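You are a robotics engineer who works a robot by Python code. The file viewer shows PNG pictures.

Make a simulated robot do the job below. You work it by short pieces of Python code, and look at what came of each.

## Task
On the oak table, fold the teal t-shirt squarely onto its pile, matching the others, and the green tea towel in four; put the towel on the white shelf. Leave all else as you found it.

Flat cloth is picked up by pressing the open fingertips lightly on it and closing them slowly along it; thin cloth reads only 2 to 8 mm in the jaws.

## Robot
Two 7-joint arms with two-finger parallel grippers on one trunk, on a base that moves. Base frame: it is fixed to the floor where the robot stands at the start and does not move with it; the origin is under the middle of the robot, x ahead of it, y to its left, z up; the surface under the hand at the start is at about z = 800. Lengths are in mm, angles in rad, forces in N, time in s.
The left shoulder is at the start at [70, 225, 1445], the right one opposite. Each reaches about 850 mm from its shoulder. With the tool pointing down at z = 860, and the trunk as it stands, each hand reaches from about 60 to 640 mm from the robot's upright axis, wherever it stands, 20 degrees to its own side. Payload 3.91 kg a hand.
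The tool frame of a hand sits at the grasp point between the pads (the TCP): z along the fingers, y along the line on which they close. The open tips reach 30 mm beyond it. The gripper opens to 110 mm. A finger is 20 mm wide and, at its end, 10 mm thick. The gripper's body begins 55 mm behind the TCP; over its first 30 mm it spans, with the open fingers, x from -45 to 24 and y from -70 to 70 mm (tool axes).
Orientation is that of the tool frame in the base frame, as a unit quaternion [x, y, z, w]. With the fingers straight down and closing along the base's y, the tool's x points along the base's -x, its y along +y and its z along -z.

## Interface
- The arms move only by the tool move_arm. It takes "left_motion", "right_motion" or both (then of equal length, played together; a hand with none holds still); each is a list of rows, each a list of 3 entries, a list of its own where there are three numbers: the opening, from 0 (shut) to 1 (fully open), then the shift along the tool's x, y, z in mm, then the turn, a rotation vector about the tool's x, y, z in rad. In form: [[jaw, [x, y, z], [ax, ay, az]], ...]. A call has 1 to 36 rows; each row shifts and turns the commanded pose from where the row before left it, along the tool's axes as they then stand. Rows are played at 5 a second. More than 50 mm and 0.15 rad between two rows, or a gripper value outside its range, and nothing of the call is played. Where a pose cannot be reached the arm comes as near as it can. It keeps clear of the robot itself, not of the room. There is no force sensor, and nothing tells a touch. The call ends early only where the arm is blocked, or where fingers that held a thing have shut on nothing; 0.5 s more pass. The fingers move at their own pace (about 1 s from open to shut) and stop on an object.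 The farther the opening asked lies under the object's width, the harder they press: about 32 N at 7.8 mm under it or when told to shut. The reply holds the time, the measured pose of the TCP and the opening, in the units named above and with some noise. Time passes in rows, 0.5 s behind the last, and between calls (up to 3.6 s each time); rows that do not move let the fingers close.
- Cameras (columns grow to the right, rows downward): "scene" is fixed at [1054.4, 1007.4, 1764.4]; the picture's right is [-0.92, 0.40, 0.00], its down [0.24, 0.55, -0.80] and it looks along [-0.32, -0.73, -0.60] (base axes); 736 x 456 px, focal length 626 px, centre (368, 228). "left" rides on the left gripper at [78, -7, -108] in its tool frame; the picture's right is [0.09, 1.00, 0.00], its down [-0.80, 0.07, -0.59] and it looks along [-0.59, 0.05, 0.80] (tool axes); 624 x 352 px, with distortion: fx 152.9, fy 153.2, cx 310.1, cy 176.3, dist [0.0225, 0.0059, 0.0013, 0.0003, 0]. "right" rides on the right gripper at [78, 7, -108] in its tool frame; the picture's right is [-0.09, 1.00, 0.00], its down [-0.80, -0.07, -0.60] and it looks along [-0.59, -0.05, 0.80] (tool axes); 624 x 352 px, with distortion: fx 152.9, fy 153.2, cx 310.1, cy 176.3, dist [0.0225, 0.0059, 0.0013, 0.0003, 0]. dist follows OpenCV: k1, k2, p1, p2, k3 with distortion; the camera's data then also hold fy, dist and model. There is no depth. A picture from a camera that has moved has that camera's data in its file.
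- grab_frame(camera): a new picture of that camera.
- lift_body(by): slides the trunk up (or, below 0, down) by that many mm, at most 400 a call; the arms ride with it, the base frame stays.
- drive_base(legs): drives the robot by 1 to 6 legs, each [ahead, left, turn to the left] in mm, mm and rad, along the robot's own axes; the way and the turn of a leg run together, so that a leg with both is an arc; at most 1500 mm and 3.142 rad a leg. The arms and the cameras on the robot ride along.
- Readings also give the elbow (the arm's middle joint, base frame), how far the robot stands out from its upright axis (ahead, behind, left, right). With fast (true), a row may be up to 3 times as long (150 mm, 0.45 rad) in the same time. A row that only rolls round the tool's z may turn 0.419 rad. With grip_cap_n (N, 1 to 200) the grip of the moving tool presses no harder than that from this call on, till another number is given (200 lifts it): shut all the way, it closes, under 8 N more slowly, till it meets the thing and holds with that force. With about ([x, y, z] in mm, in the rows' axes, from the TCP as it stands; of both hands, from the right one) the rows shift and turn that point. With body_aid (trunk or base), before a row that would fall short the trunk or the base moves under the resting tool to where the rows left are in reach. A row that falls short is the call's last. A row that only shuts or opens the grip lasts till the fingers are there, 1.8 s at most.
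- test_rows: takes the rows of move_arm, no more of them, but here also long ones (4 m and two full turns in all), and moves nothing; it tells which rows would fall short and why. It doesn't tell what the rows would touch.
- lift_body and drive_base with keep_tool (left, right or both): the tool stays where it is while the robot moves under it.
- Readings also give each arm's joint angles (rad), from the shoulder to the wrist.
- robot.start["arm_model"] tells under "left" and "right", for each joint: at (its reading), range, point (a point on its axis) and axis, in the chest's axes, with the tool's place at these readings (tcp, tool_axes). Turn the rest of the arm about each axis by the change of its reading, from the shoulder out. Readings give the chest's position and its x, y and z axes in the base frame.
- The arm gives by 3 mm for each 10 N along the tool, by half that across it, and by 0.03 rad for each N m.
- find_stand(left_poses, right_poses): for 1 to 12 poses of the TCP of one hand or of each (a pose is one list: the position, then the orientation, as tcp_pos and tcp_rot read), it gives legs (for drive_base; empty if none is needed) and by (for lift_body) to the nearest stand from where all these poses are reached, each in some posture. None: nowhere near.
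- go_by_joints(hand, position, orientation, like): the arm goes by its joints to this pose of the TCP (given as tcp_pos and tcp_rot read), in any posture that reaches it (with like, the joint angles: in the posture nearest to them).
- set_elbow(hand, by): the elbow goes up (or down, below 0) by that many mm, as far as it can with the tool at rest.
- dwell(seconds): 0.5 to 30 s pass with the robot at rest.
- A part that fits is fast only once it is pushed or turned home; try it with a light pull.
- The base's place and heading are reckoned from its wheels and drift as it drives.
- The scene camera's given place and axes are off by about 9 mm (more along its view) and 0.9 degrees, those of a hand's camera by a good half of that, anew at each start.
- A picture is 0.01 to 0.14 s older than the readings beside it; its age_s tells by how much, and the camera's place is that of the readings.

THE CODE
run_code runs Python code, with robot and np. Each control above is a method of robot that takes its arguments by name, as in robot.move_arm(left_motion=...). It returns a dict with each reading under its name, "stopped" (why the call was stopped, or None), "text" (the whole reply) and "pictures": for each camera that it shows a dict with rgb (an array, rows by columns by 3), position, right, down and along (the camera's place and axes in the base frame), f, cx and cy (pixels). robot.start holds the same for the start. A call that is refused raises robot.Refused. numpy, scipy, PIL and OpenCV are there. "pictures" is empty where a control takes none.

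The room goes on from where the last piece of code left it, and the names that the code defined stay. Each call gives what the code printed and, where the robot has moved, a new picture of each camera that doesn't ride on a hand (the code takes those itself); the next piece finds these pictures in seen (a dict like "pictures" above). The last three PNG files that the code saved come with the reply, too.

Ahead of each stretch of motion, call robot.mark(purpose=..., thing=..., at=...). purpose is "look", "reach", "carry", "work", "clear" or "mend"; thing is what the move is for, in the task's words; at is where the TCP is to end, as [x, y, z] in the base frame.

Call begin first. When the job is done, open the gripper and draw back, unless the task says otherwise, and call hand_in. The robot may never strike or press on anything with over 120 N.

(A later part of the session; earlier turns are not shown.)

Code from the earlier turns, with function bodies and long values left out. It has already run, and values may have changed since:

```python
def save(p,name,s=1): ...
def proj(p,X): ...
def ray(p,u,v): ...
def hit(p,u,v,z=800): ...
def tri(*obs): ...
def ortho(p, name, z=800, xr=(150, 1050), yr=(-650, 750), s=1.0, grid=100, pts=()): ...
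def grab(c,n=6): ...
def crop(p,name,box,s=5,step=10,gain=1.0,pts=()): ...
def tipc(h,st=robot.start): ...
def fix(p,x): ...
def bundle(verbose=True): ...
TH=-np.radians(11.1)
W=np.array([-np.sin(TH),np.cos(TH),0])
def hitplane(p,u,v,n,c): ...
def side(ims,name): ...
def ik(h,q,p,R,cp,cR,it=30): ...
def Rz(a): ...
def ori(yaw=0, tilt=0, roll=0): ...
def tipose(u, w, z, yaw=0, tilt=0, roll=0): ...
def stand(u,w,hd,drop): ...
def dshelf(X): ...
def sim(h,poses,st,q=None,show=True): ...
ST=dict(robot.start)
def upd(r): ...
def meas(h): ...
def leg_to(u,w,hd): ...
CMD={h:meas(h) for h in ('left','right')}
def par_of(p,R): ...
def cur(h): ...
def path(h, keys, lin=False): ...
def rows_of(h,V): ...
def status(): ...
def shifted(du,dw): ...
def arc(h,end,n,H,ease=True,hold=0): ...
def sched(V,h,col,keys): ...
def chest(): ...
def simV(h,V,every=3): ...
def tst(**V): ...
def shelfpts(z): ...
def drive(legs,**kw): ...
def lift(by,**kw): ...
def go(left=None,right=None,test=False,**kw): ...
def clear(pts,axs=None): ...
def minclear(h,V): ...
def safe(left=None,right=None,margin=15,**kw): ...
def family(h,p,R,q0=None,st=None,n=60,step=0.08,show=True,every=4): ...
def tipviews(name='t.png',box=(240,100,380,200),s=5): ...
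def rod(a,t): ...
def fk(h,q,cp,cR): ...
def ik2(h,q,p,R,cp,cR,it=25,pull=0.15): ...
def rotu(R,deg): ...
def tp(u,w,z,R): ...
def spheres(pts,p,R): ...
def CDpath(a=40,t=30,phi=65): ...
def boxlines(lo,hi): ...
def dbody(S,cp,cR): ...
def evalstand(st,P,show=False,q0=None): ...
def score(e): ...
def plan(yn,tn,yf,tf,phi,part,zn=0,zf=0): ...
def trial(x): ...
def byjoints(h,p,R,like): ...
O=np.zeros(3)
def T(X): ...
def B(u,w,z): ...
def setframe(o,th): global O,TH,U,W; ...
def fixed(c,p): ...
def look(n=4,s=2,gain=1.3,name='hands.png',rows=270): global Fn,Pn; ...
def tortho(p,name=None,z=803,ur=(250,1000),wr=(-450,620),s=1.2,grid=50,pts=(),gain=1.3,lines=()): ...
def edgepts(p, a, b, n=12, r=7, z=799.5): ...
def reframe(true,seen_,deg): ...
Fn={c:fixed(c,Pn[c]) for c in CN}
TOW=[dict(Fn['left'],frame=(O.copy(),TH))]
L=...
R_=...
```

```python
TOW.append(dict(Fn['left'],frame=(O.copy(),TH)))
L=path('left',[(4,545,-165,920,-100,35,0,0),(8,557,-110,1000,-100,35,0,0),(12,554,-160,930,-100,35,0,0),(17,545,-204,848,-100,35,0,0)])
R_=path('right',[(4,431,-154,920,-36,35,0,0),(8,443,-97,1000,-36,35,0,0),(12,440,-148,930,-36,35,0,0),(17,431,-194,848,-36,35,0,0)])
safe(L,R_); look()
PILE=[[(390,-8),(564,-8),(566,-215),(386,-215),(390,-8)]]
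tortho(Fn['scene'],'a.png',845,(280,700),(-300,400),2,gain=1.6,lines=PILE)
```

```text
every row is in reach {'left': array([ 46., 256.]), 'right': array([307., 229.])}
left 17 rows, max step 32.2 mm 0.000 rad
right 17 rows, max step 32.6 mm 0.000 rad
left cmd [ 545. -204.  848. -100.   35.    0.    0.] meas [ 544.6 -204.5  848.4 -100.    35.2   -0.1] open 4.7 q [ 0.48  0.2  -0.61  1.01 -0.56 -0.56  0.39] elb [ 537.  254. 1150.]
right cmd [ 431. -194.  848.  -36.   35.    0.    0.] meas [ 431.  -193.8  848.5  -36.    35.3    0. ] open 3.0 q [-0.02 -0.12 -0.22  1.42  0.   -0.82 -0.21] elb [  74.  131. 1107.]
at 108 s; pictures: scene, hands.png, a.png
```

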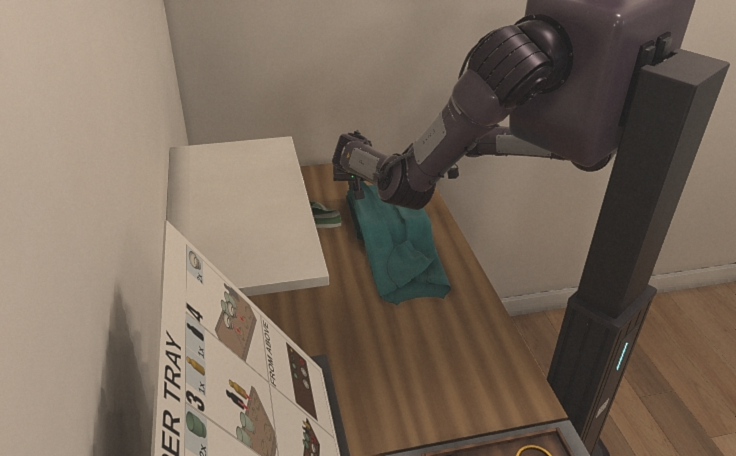

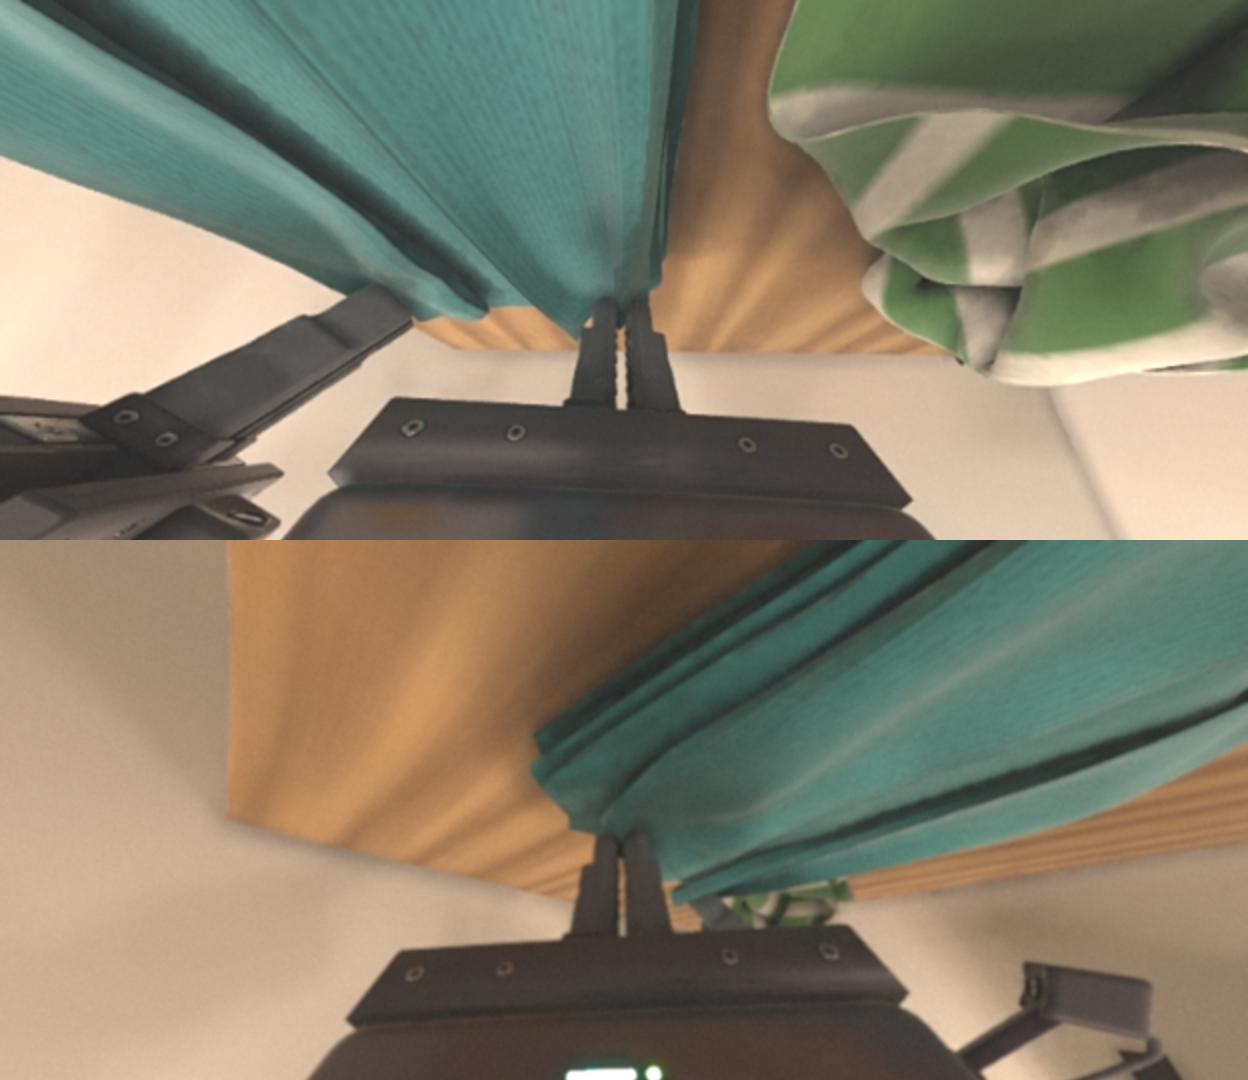

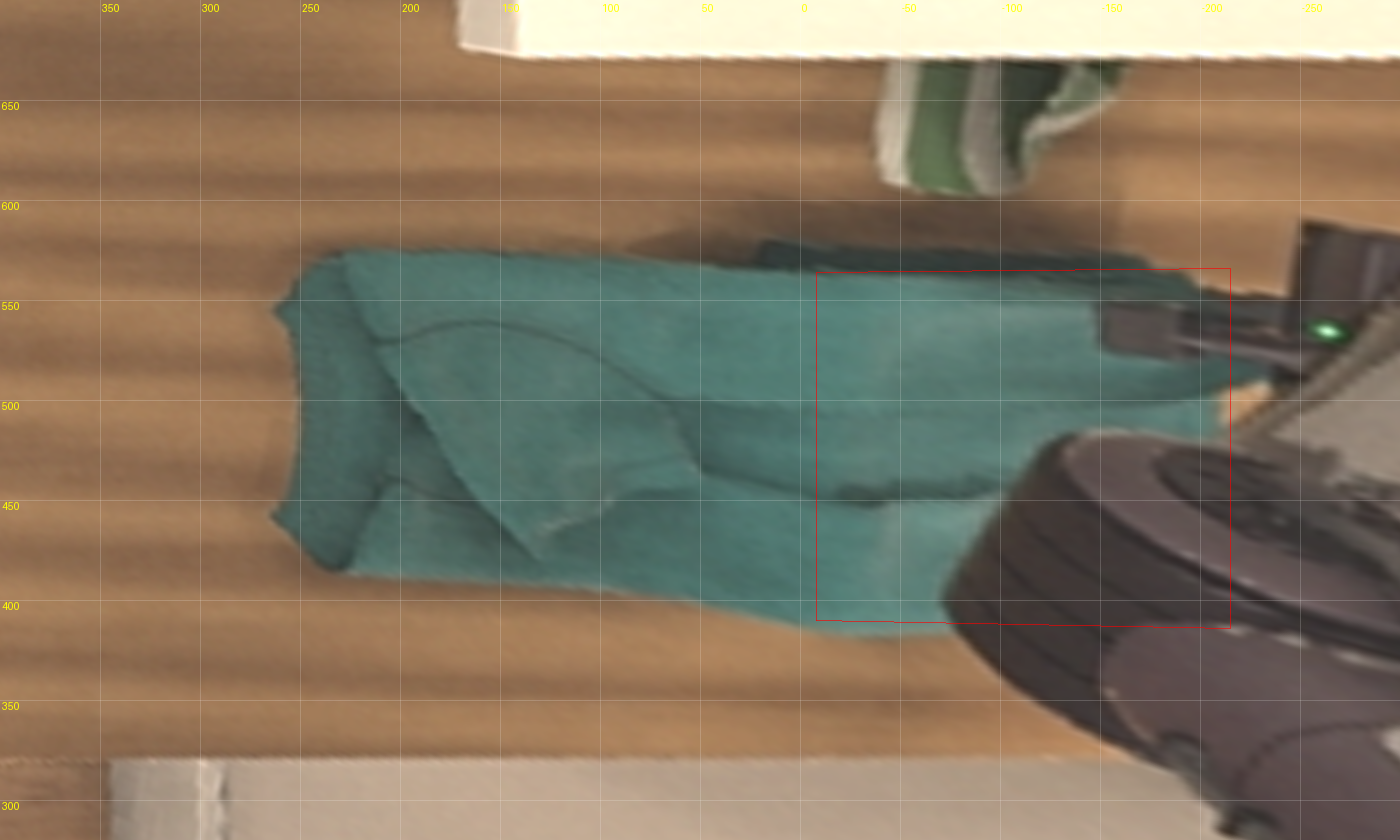

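```python
robot.mark(purpose='clear',thing='teal t-shirt',at=tipose(545,-195,885,-100,35)[0].round().tolist())
L=path('left',[(3,545,-204,849,-100,35,0,28),(6,545,-196,885,-100,35,0,28)])
R_=path('right',[(3,431,-194,849,-36,35,0,28),(6,429,-186,885,-36,35,0,28)])
safe(L,R_); look(name=None)
TOW.append(dict(Fn['left'],frame=(O.copy(),TH))); tipviews('t.png',(180,40,440,200),3)
robot.mark(purpose='reach',thing='teal t-shirt (both shoulder corners)',at=tipose(412,200,803,-42,35)[0].round().tolist())
L=path('left',[(8,546,0,900,-102,35,0,24),(16,547,205,850,-105,35,0,24)])
R_=path('right',[(8,418,5,900,-39,35,0,24),(16,408,208,850,-42,35,0,24)])
safe(L,R_); look()
side([tortho(Fn[c],None,805,(360,600),(100,280),2.8,gain=g,grid=20) for c,g in (('scene',1.6),('left',1.4),('right',1.9))],'a.png')
```

```text
every row is in reach {'left': array([ 75., 256.]), 'right': array([357., 229.])}
left 6 rows, max step 17.5 mm 0.000 rad
right 6 rows, max step 17.6 mm 0.000 rad
left cmd [ 545. -196.  885. -100.   35.    0.   28.] meas [ 545.  -195.7  885.3  -99.9   35.1    0.1] open 27.6 q [ 0.44  0.25 -0.56  1.18 -0.65 -0.65  0.47] elb [ 544.  271. 1147.]
right cmd [ 429. -186.  885.  -36.   35.    0.   28.] meas [ 428.4 -185.9  885.   -35.9   35.1    0.1] open 27.8 q [-0.06 -0.11 -0.25  1.56  0.03 -0.92 -0.21] elb [  65.  141. 1107.]
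every row is in reach {'left': array([ 59., 288.]), 'right': array([329., 260.])}
left 16 rows, max step 28.0 mm 0.008 rad
right 16 rows, max step 28.0 mm 0.007 rad
left cmd [ 547.  205.  850. -105.   35.    0.   24.] meas [ 546.3  205.6  850.  -104.9   35.3    0.2] open 24.6 q [-0.88  0.96 -0.07  1.95 -0.37 -0.14  0.38] elb [ 560.  589. 1278.]
right cmd [408. 208. 850. -42.  35.   0.  24.] meas [408.  208.5 850.3 -42.   35.2   0.1] open 25.0 q [-0.4  -0.05 -1.34  1.45  1.11 -0.53 -0.07] elb [   4.  235. 1128.]
at 119 s; pictures: scene, t.png, hands.png, a.png
```

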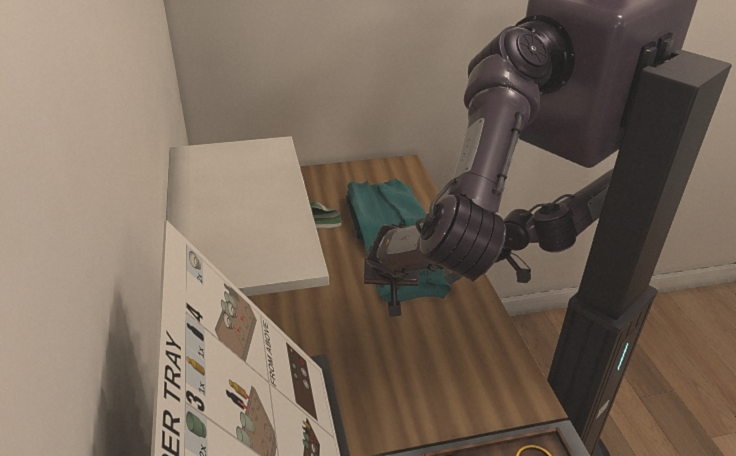

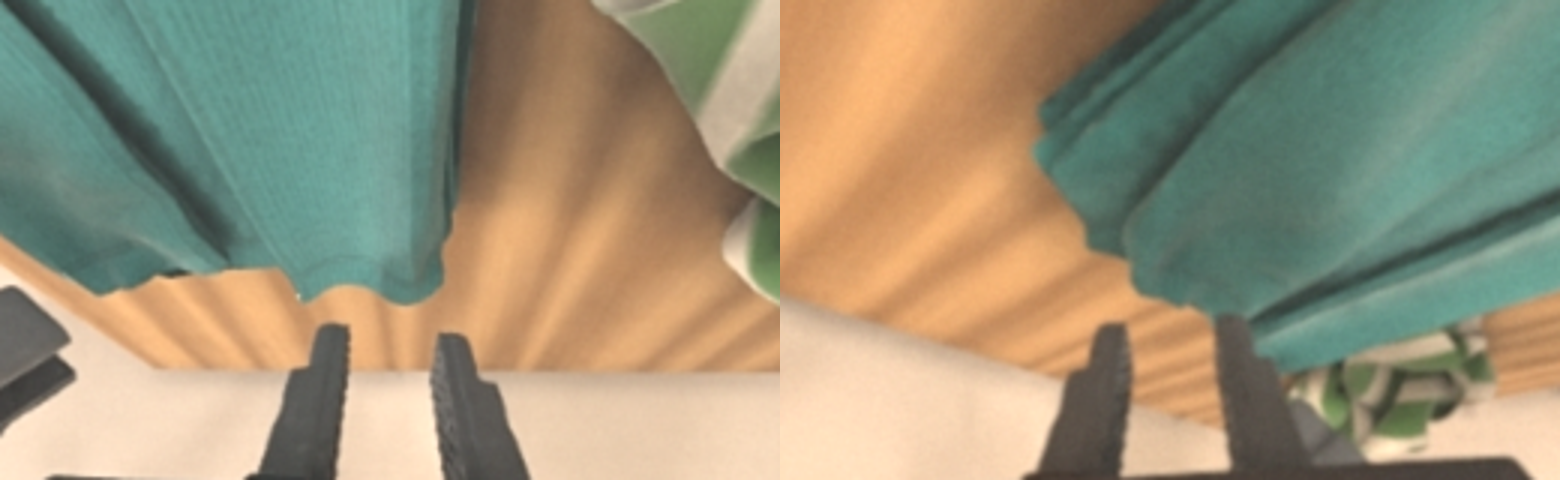

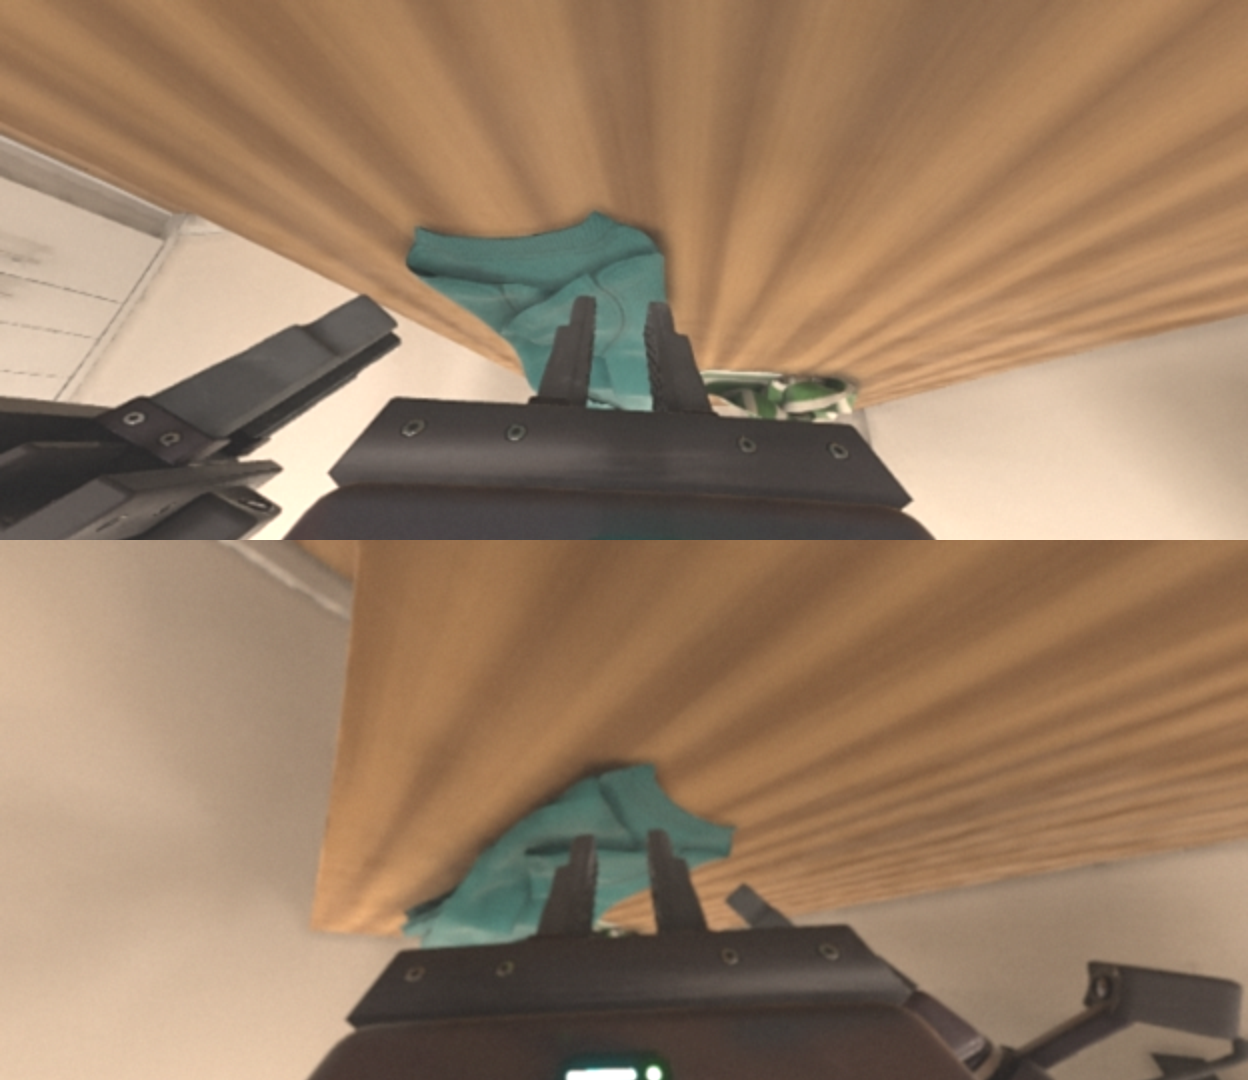

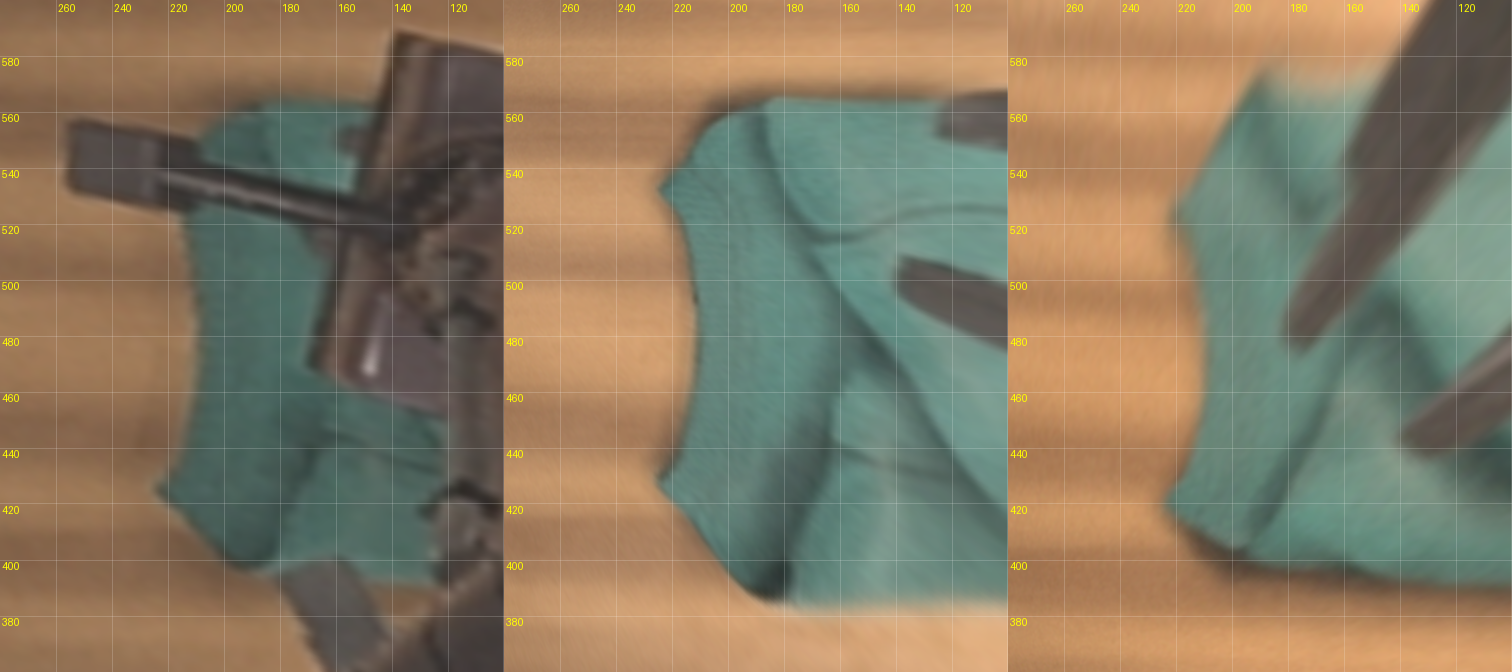

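```python
def key(n,u,w,z,R,jaw):
    a=par_of(*tp(u,w,z,R)); return (n,u,w,z,a[3],a[4],a[5],jaw)
def Dkeys(yn,tn,yf,tf,phi,zn,zf,shift=185,wend=-165):
    Rn=ori(yn,tn); Rf=ori(yf,tf); K={'left':[],'right':[]}
    for n,w,z,f in [(2,190,812,0),(6,150,868,0.06),(11,100,935,0.25),(16,-130+shift,912,0.62),(22,wend+shift,876,1)]:
        K['right'].append(key(n,417-4*f,w+4,z,Rz(np.radians(zn*f))@rotu(Rn,f*phi),0)); K['left'].append(key(n,544-4*f,w-3,z,Rz(np.radians(zf*f))@rotu(Rf,f*phi),0))
    return K
for yf,phi,zn,zf in [(-115,60,-15,0),(-115,55,-15,15),(-108,55,-15,0),(-108,55,-15,15),(-108,48,-15,15),(-103,48,-10,0)]:
    K=Dkeys(-44,35,yf,35,phi,zn,zf)
    L=path('left',[(4,543,191,802,yf,35,0,22)]+[(k[0]+4,)+k[1:] for k in K['left']]); R_=path('right',[(4,418,197,802,-44,35,0,22)]+[(k[0]+4,)+k[1:] for k in K['right']])
    print(yf,phi,zn,zf,np.round(K['left'][-1]),np.round(K['right'][-1]),minclear('left',L),tst(left=L,right=R_)[:420])
```

```text
-115 60 -15 0 [  22.  540.   17.  876. -112.  -21.   23.    0.] [ 22. 413.  24. 876. -68. -12. -40.   0.] [ 31. 253.] every row is in reach
-115 55 -15 15 [ 22. 540.  17. 876. -96. -16.  21.   0.] [ 22. 413.  24. 876. -68.  -8. -37.   0.] [ 32. 296.] every row is in reach
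-108 55 -15 0 [  22.  540.   17.  876. -105.  -18.   15.    0.] [ 22. 413.  24. 876. -68.  -8. -37.   0.] [ 41. 279.] every row is in reach
-108 55 -15 15 [ 22. 540.  17. 876. -90. -18.  15.   0.] [ 22. 413.  24. 876. -68.  -8. -37.   0.] [ 41. 295.] every row is in reach
-108 48 -15 15 [ 22. 540.  17. 876. -90. -11.  14.   0.] [ 22. 413.  24. 876. -69.  -2. -32.   0.] [ 40. 328.] every row is in reach
-103 48 -10 0 [  22.  540.   17.  876. -101.  -12.   10.    0.] [ 22. 413.  24. 876. -64.  -2. -32.   0.] [ 42. 313.] every row is in reach
at 119 s; pictures: scene
```

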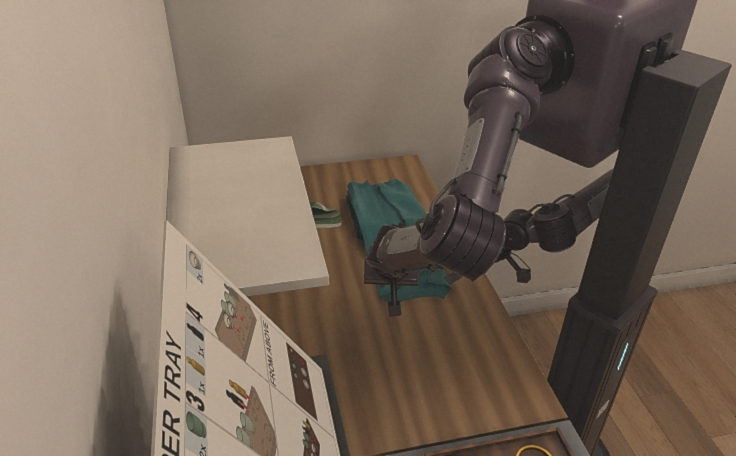

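```python
L=path('left',[(3,544,193,818,-108,35,-3,24),(6,543.5,191,801.5,-108,35,-3,24)])
R_=path('right',[(3,416,199,818,-44,35,3,24),(6,418,197,801.5,-44,35,3,24)])
safe(L,R_); look(name=None); tipviews(box=(220,80,400,200),s=4)
side([tortho(Fn[c],None,804,(360,600),(140,280),3.2,gain=g,grid=20) for c,g in (('left',1.4),('right',1.9))],'a.png')
```

```text
every row is in reach {'left': array([ 80., 651.]), 'right': array([346., 491.])}
left 6 rows, max step 13.7 mm 0.023 rad
right 6 rows, max step 13.6 mm 0.037 rad
left cmd [ 543.5  191.   801.5 -108.    35.    -3.    24. ] meas [ 542.4  190.6  802.7 -107.5   35.3   -2.8] open 23.5 q [-0.69  0.84 -0.24  1.78 -0.34 -0.14  0.24] elb [ 543.  571. 1236.]
right cmd [418.  197.  801.5 -44.   35.    3.   24. ] meas [418.7 197.4 802.9 -44.2  35.1   2.8] open 23.9 q [-0.19 -0.11 -1.5   1.16  1.13 -0.67  0.26] elb [  50.  195. 1115.]
at 122 s; pictures: scene, t.png, a.png
```

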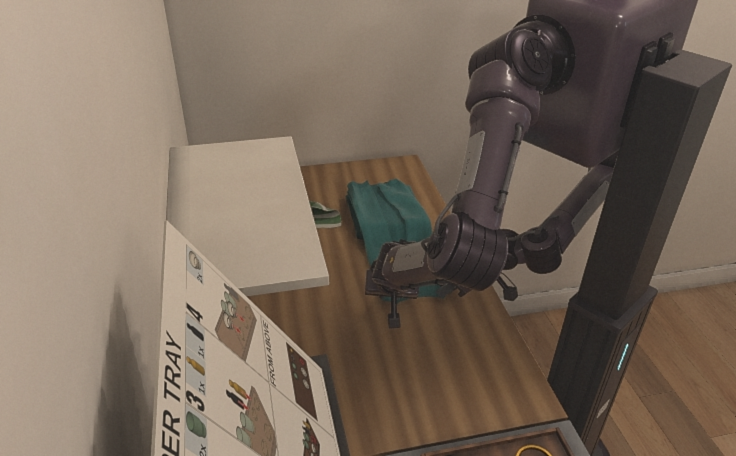

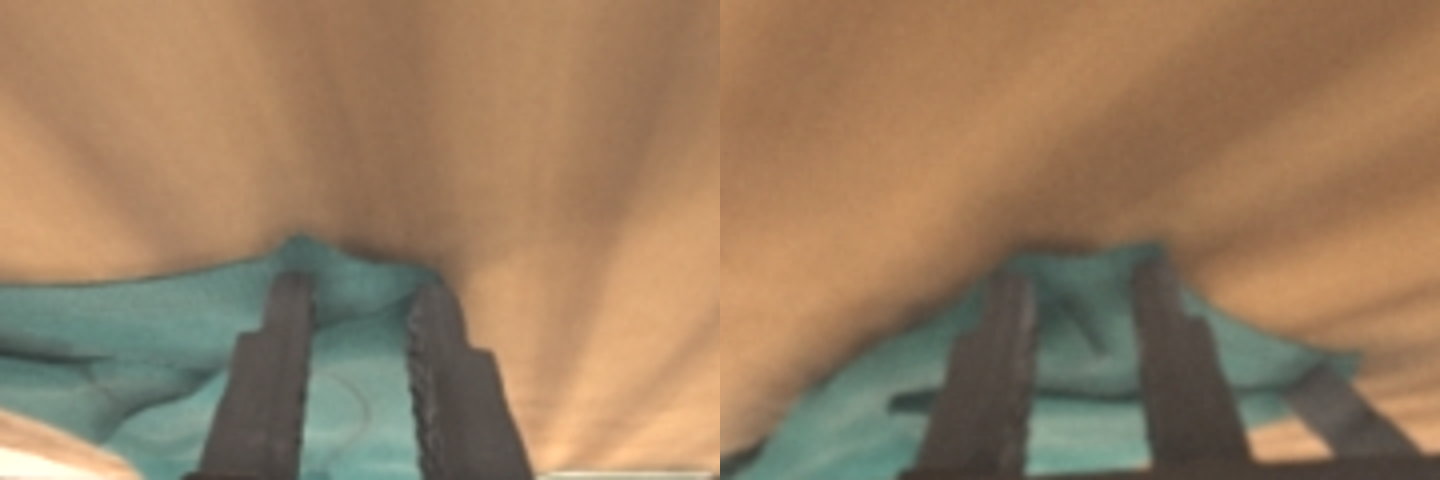

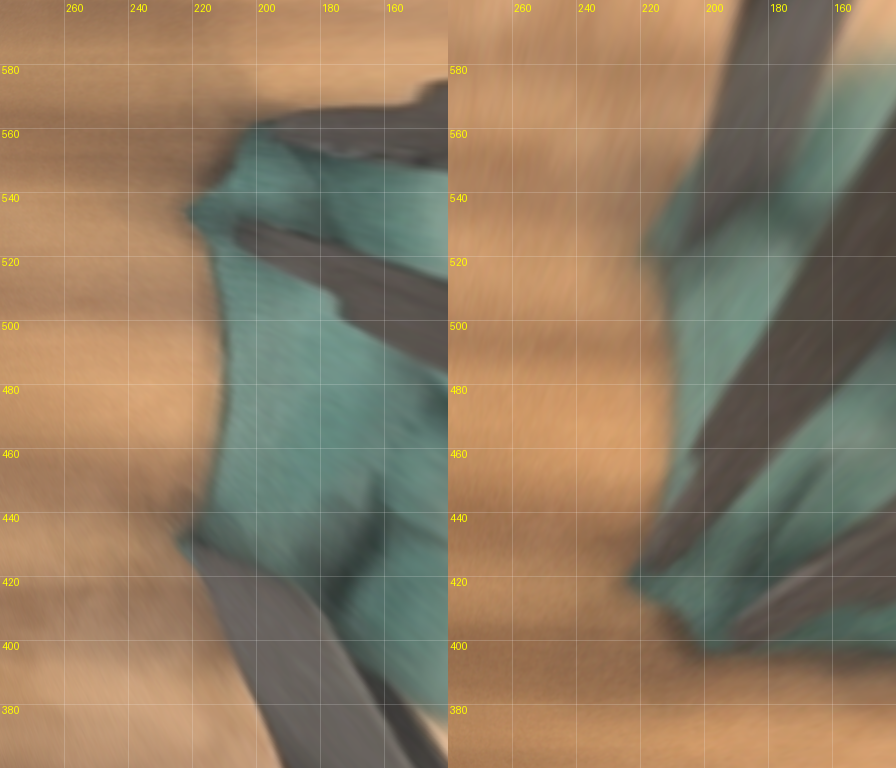

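```python
L=path('left',[(1,543.5,191,801,-108,35,-3,22),(6,538,193,801,-108,35,-3,0),(8,538,193,801,-108,35,-3,0)],lin=True)
R_=path('right',[(1,418,197,801,-44,35,3,22),(6,422,201,801,-44,35,3,0),(8,422,201,801,-44,35,3,0)],lin=True)
safe(L,R_); look(name=None); tipviews(box=(220,80,400,200),s=4)
```

```text
every row is in reach {'left': array([ 95., 651.]), 'right': array([348., 491.])}
left 8 rows, max step 1.2 mm 0.000 rad
right 8 rows, max step 1.1 mm 0.000 rad
left cmd [ 538.  193.  801. -108.   35.   -3.    0.] meas [ 537.3  192.4  802.4 -107.8   35.4   -2.8] open 3.7 q [-0.7   0.84 -0.24  1.79 -0.33 -0.14  0.23] elb [ 542.  572. 1236.]
right cmd [422. 201. 801. -44.  35.   3.   0.] meas [421.5 200.6 802.8 -44.4  35.4   3.1] open 3.4 q [-0.09 -0.12 -1.65  1.13  1.16 -0.79  0.38] elb [  65.  173. 1111.]
at 124 s; pictures: scene, t.png
```

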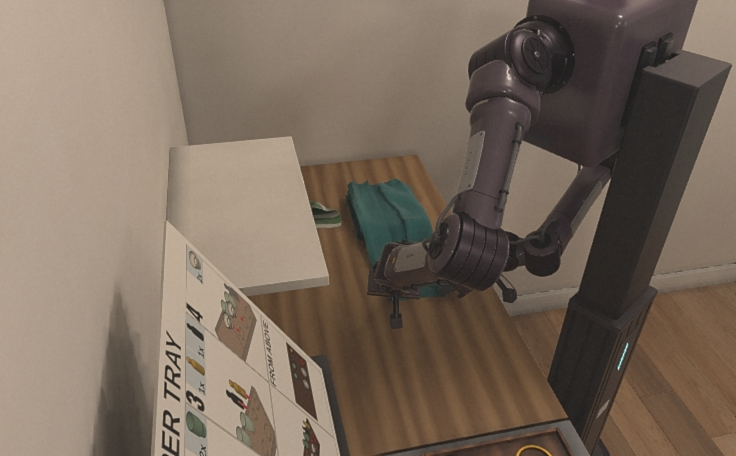

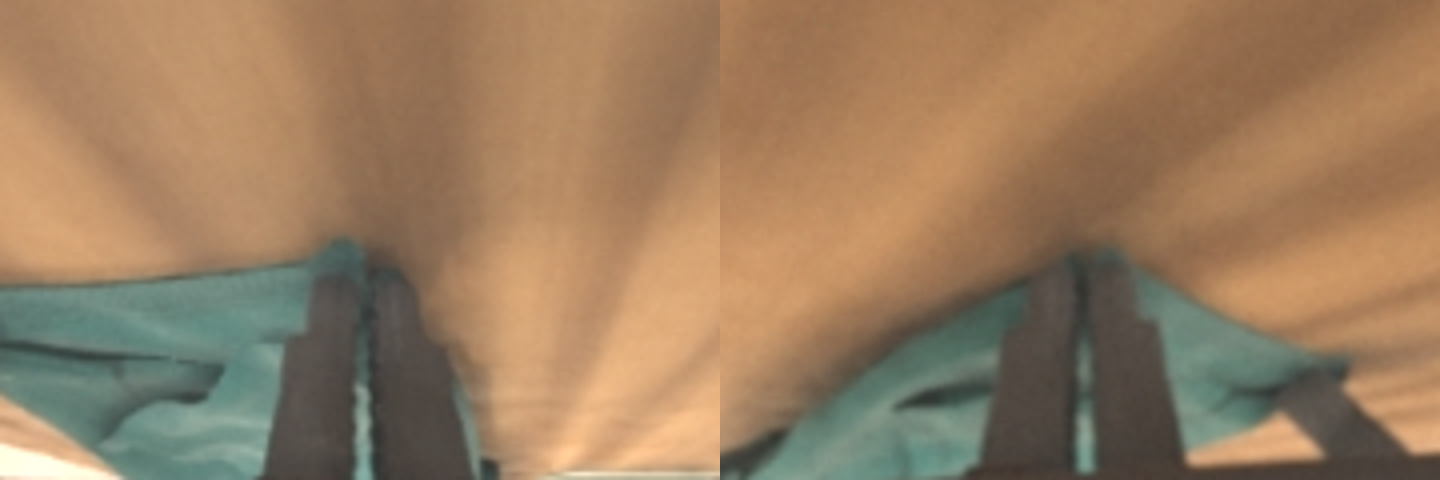

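```python
Rn=tipose(0,0,0,-44,35,3)[1]; Rf=tipose(0,0,0,-108,35,-3)[1]
def Dk(ks,phi=60,zn=-12,zf=5):
    K={'left':[],'right':[]}
    for n,w,z,f in ks:
        K['right'].append(key(n,422-4*f,w+4,z,Rz(np.radians(zn*f))@rotu(Rn,f*phi),0)); K['left'].append(key(n,538-4*f,w-4,z,Rz(np.radians(zf*f))@rotu(Rf,f*phi),0))
    return K
D1=[(2,190,812,0),(6,152,866,0.1),(11,100,922,0.33)]
K=Dk(D1+[(16,60,905,0.66),(22,25,878,1)]); print(tst(left=path('left',K['left']),right=path('right',K['right'])),minclear('left',path('left',K['left'])))
K=Dk(D1)
robot.mark(purpose='work',thing='teal t-shirt (fold the shoulders over onto the pile)',at=tipose(536,-175,876,-103,-20)[0].round().tolist())
safe(path('left',K['left']),path('right',K['right'])); look()
for h in CMD:
    pts=fk(h,ST[h+'_joint angles'],*chest())[2]; print(h,T(pts[3:6]).round(0),[np.round(clear(pts-s*W)) for s in (0,95,190)])
```

```text
right hand would fall short: row 15 (row 15: the arm would meet the robot's body; short by 5.0 mm and 0.035 rad; another posture of the arm reaches the last pose; with body_aid the robot looks for a place from which the rows are in reach) [ 41. 267.]
every row is in reach {'left': array([ 54., 505.]), 'right': array([309., 484.])}
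left 11 rows, max step 19.6 mm 0.059 rad
right 11 rows, max step 19.5 mm 0.060 rad
left cmd [ 536.7   96.   922.  -103.6   16.     3.3    0. ] meas [ 535.4   95.9  922.3 -103.6   15.9    3.4] open 3.6 q [-0.05  0.81 -0.36  2.01 -1.26 -0.7   1.11] elb [ 600.  462. 1193.]
right cmd [420.7 104.  922.  -55.   20.3 -12.1   0. ] meas [420.4 103.6 921.2 -55.1  20.5 -11.9] open 1.8 q [-0.09  0.14 -1.25  1.86  0.96 -1.22  0.18] elb [   5.  127. 1107.]
left [[ 601.  462. 1193.]
 [ 614.  177. 1184.]
 [ 560.  153. 1137.]] [array([ 58., 506.]), array([ 58., 411.]), array([ 60., 316.])]
right [[   5.  126. 1107.]
 [ 283.  191. 1124.]
 [ 338.  141. 1127.]] [array([311., 488.]), array([311., 393.]), array([320., 298.])]
at 127 s; pictures: scene, hands.png
```

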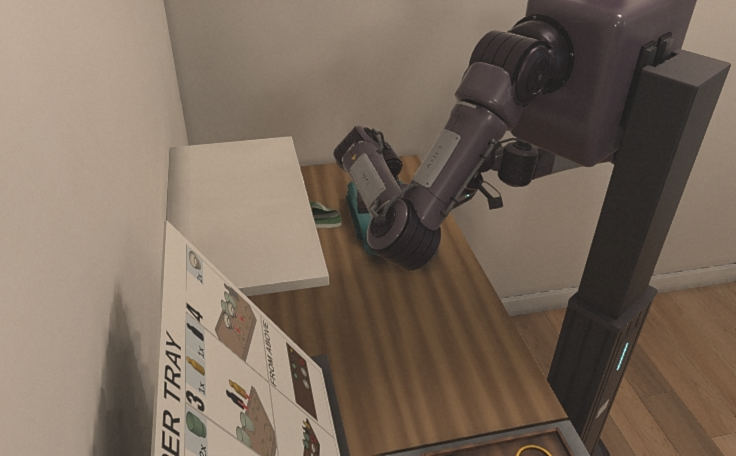

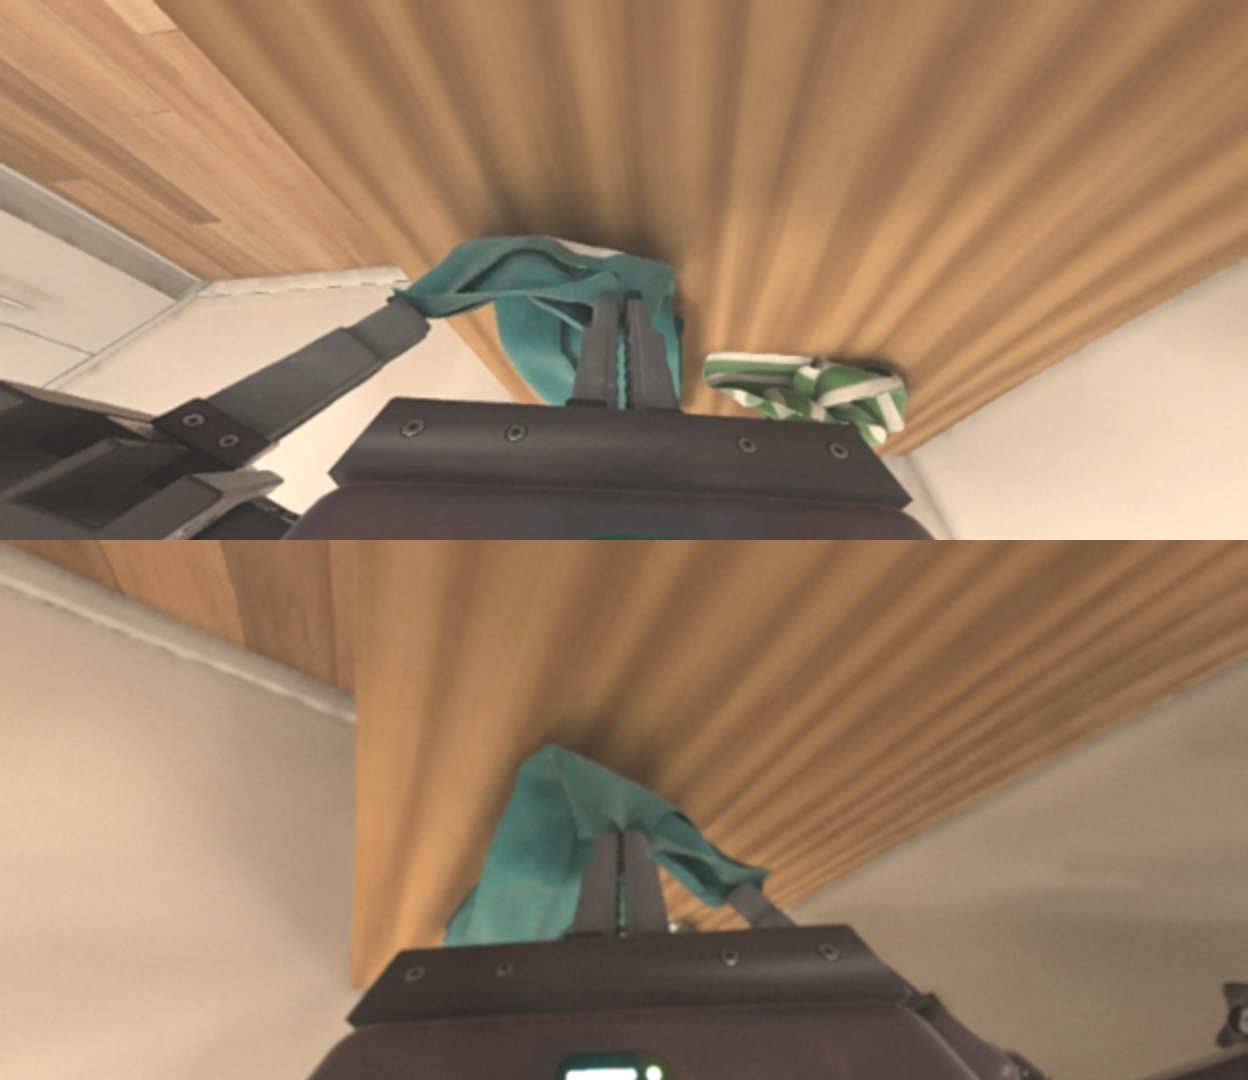

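```python
ok=None
for phi,zn,zf in [(60,-12,5),(58,0,5),(52,-12,5),(50,0,5)]:
    K=Dk([(6,55,905,0.68),(12,22,878,1)],phi,zn,zf); t=tst(left=path('left',K['left']),right=path('right',K['right'])); print(phi,zn,zf,t[:200])
    if t.startswith('every') and ok is None: ok=(phi,zn,zf)
assert ok
a=ST['robot x, y, heading'][2]; d=Rz(-a)@(-190*W)
drive([[float(d[0]),float(d[1]),0.0]]); look()
tortho(Fn['scene'],'a.png',850,(280,700),(-300,400),2,gain=1.6,lines=PILE)
```

```text
60 -12 5 every row is in reach
58 0 5 every row is in reach
52 -12 5 every row is in reach
50 0 5 every row is in reach
None base [187.9 106.2   0. ] -58.4
left cmd [ 535.7  -94.6  922.3 -103.6   15.9    3.4    0. ] meas [ 535.7  -94.6  922.3 -103.6   15.9    3.4] open 3.5 q [-0.05  0.81 -0.36  2.01 -1.26 -0.7   1.11] elb [ 601.  272. 1193.]
right cmd [420.6 -86.7 921.7 -55.1  20.2 -12.1   0. ] meas [420.6 -86.7 921.7 -55.1  20.2 -12.1] open 1.8 q [-0.09  0.13 -1.24  1.86  0.94 -1.22  0.18] elb [   4.  -62. 1107.]
at 129 s; pictures: scene, hands.png, a.png
```

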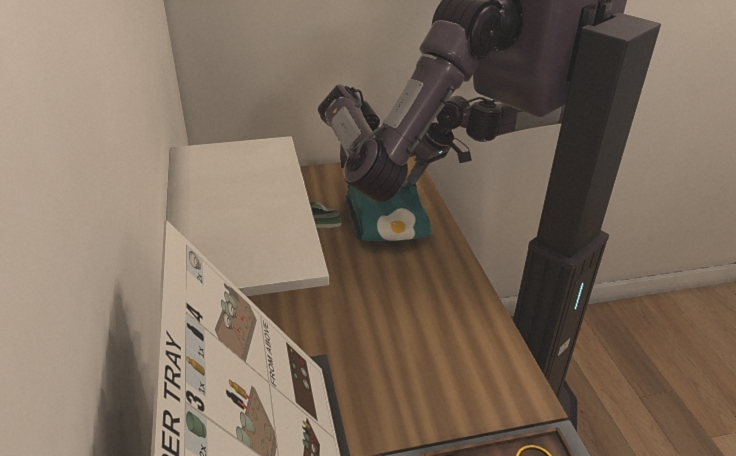

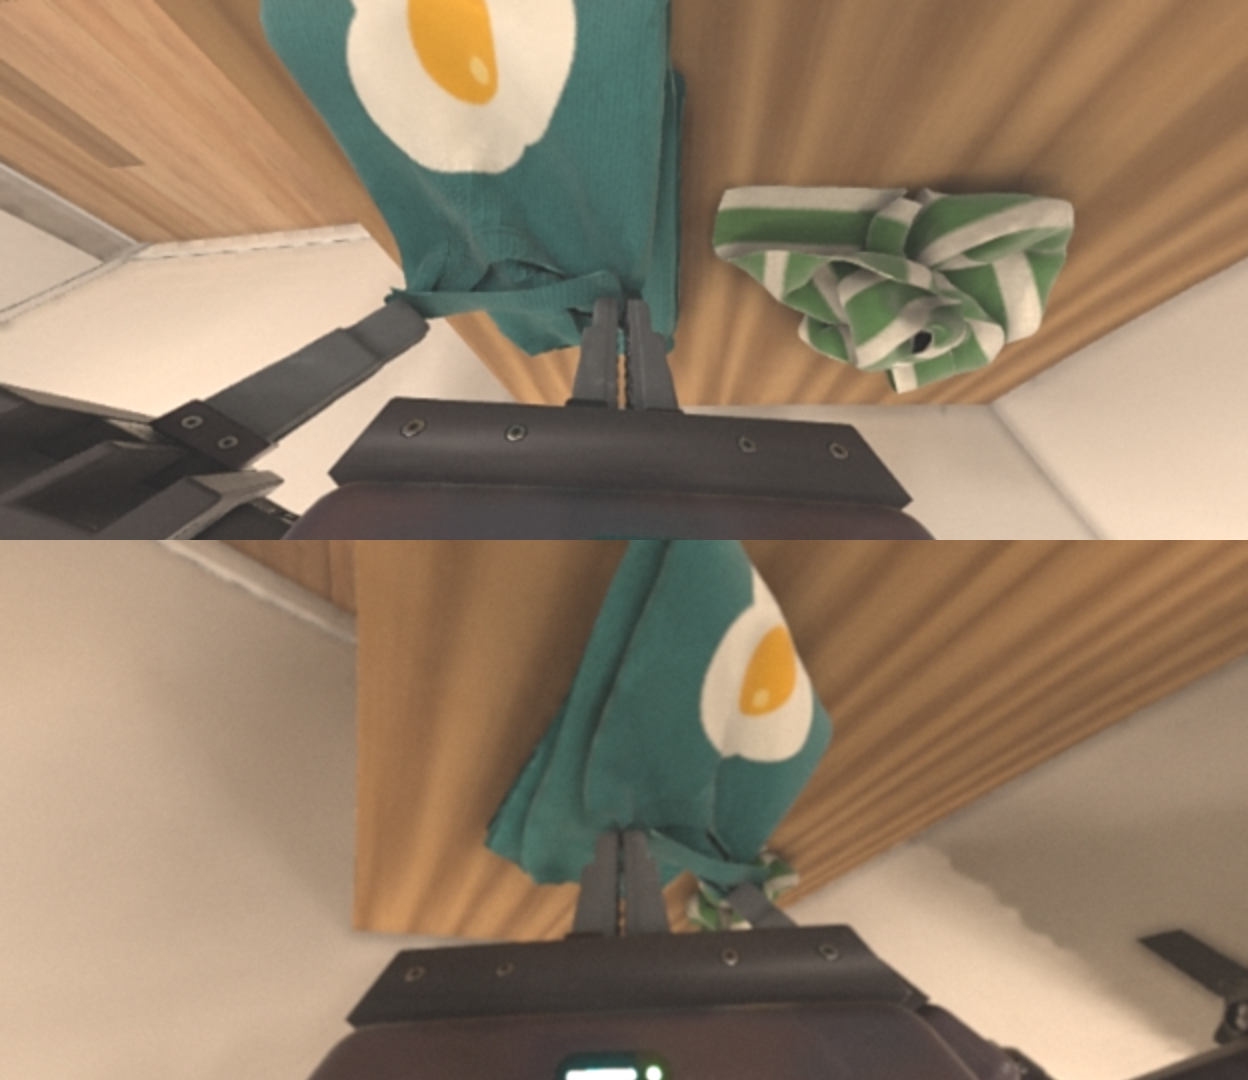

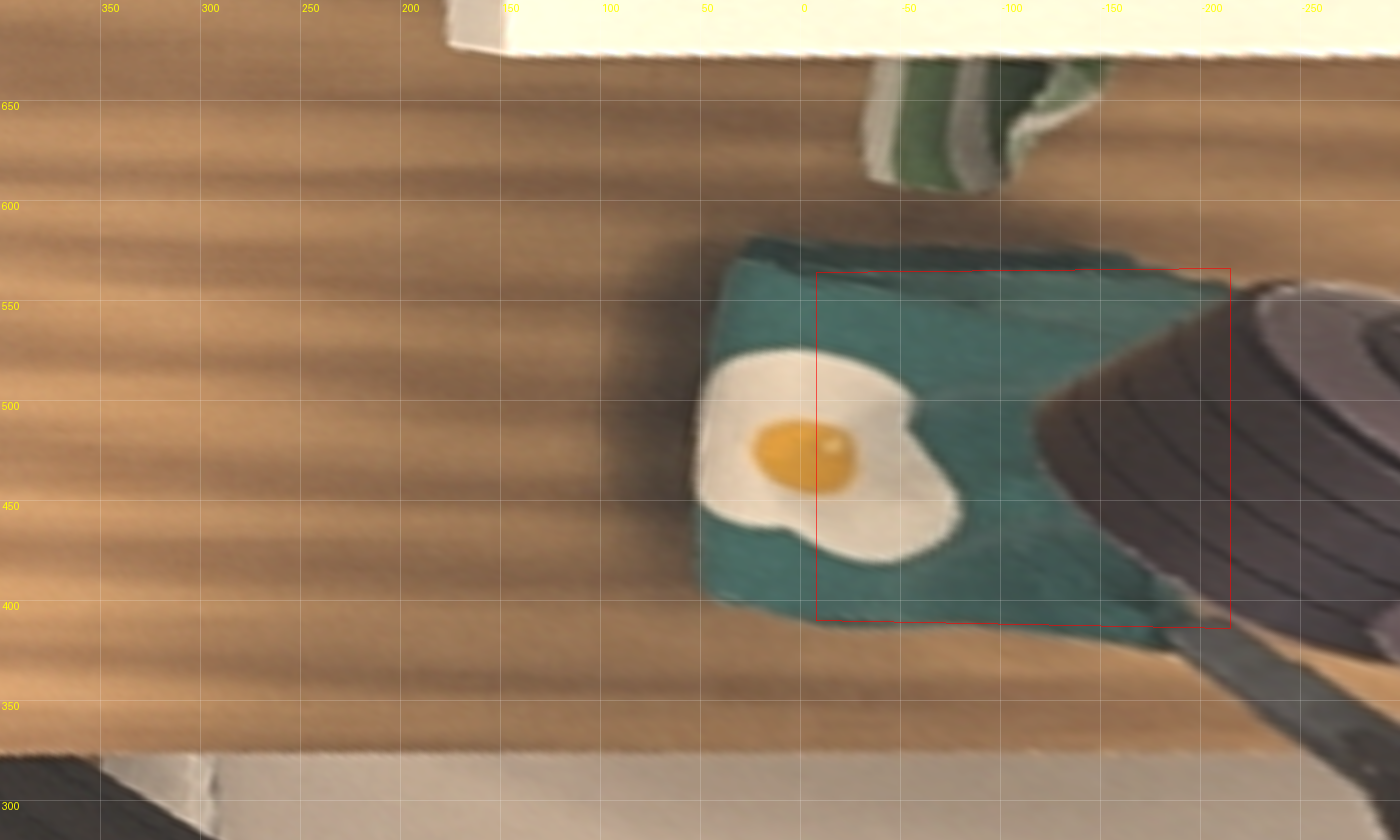

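```python
TOW.append(dict(Fn['left'],frame=(O.copy(),TH)))
print('left front',edgepts(Fn['left'],(296,60),(296,-300),n=7).round(1).T)
print('right front',edgepts(Fn['right'],(296,-20),(296,-380),n=7,r=4).round(1).T)
K=Dk([(6,-135,906,0.68),(12,-166,880,1)])
K['right']=[(k[0],k[1],k[2]-(4 if i==0 else 8))+k[3:] for i,k in enumerate(K['right'])]
safe(path('left',K['left']),path('right',K['right'])); look()
tortho(Fn['scene'],'a.png',856,(280,700),(-300,200),2.5,gain=1.6,lines=PILE)
```

```text
left front [[ 296.7  299.5  297.   273.4  298.1  298.3]
 [   0.2  -58.8 -119.5 -192.3 -238.6 -298.2]]
right front [[ 294.9  295.1  295.6  297.   296.8  297.6]
 [ -80.8 -140.5 -200.2 -259.6 -319.8 -379.8]]
every row is in reach {'left': array([42., 76.]), 'right': array([324.,  97.])}
left 12 rows, max step 10.4 mm 0.063 rad
right 12 rows, max step 10.8 mm 0.064 rad
left cmd [ 534.  -170.   880.  -100.9  -22.8   13.9    0. ] meas [ 534.3 -170.1  880.3 -100.9  -22.7   13.6] open 3.5 q [ 1.2   0.23 -1.85  0.92 -1.46  0.15  1.59] elb [ 602.  -40. 1292.]
right cmd [ 418.  -170.   880.   -65.   -11.9  -36.5    0. ] meas [ 417.7 -169.7  880.5  -64.8  -11.5  -36.5] open 1.8 q [ 0.25  0.34 -0.71  1.5  -1.16 -0.49  2.03] elb [   4. -188. 1131.]
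at 134 s; pictures: scene, hands.png, a.png
```

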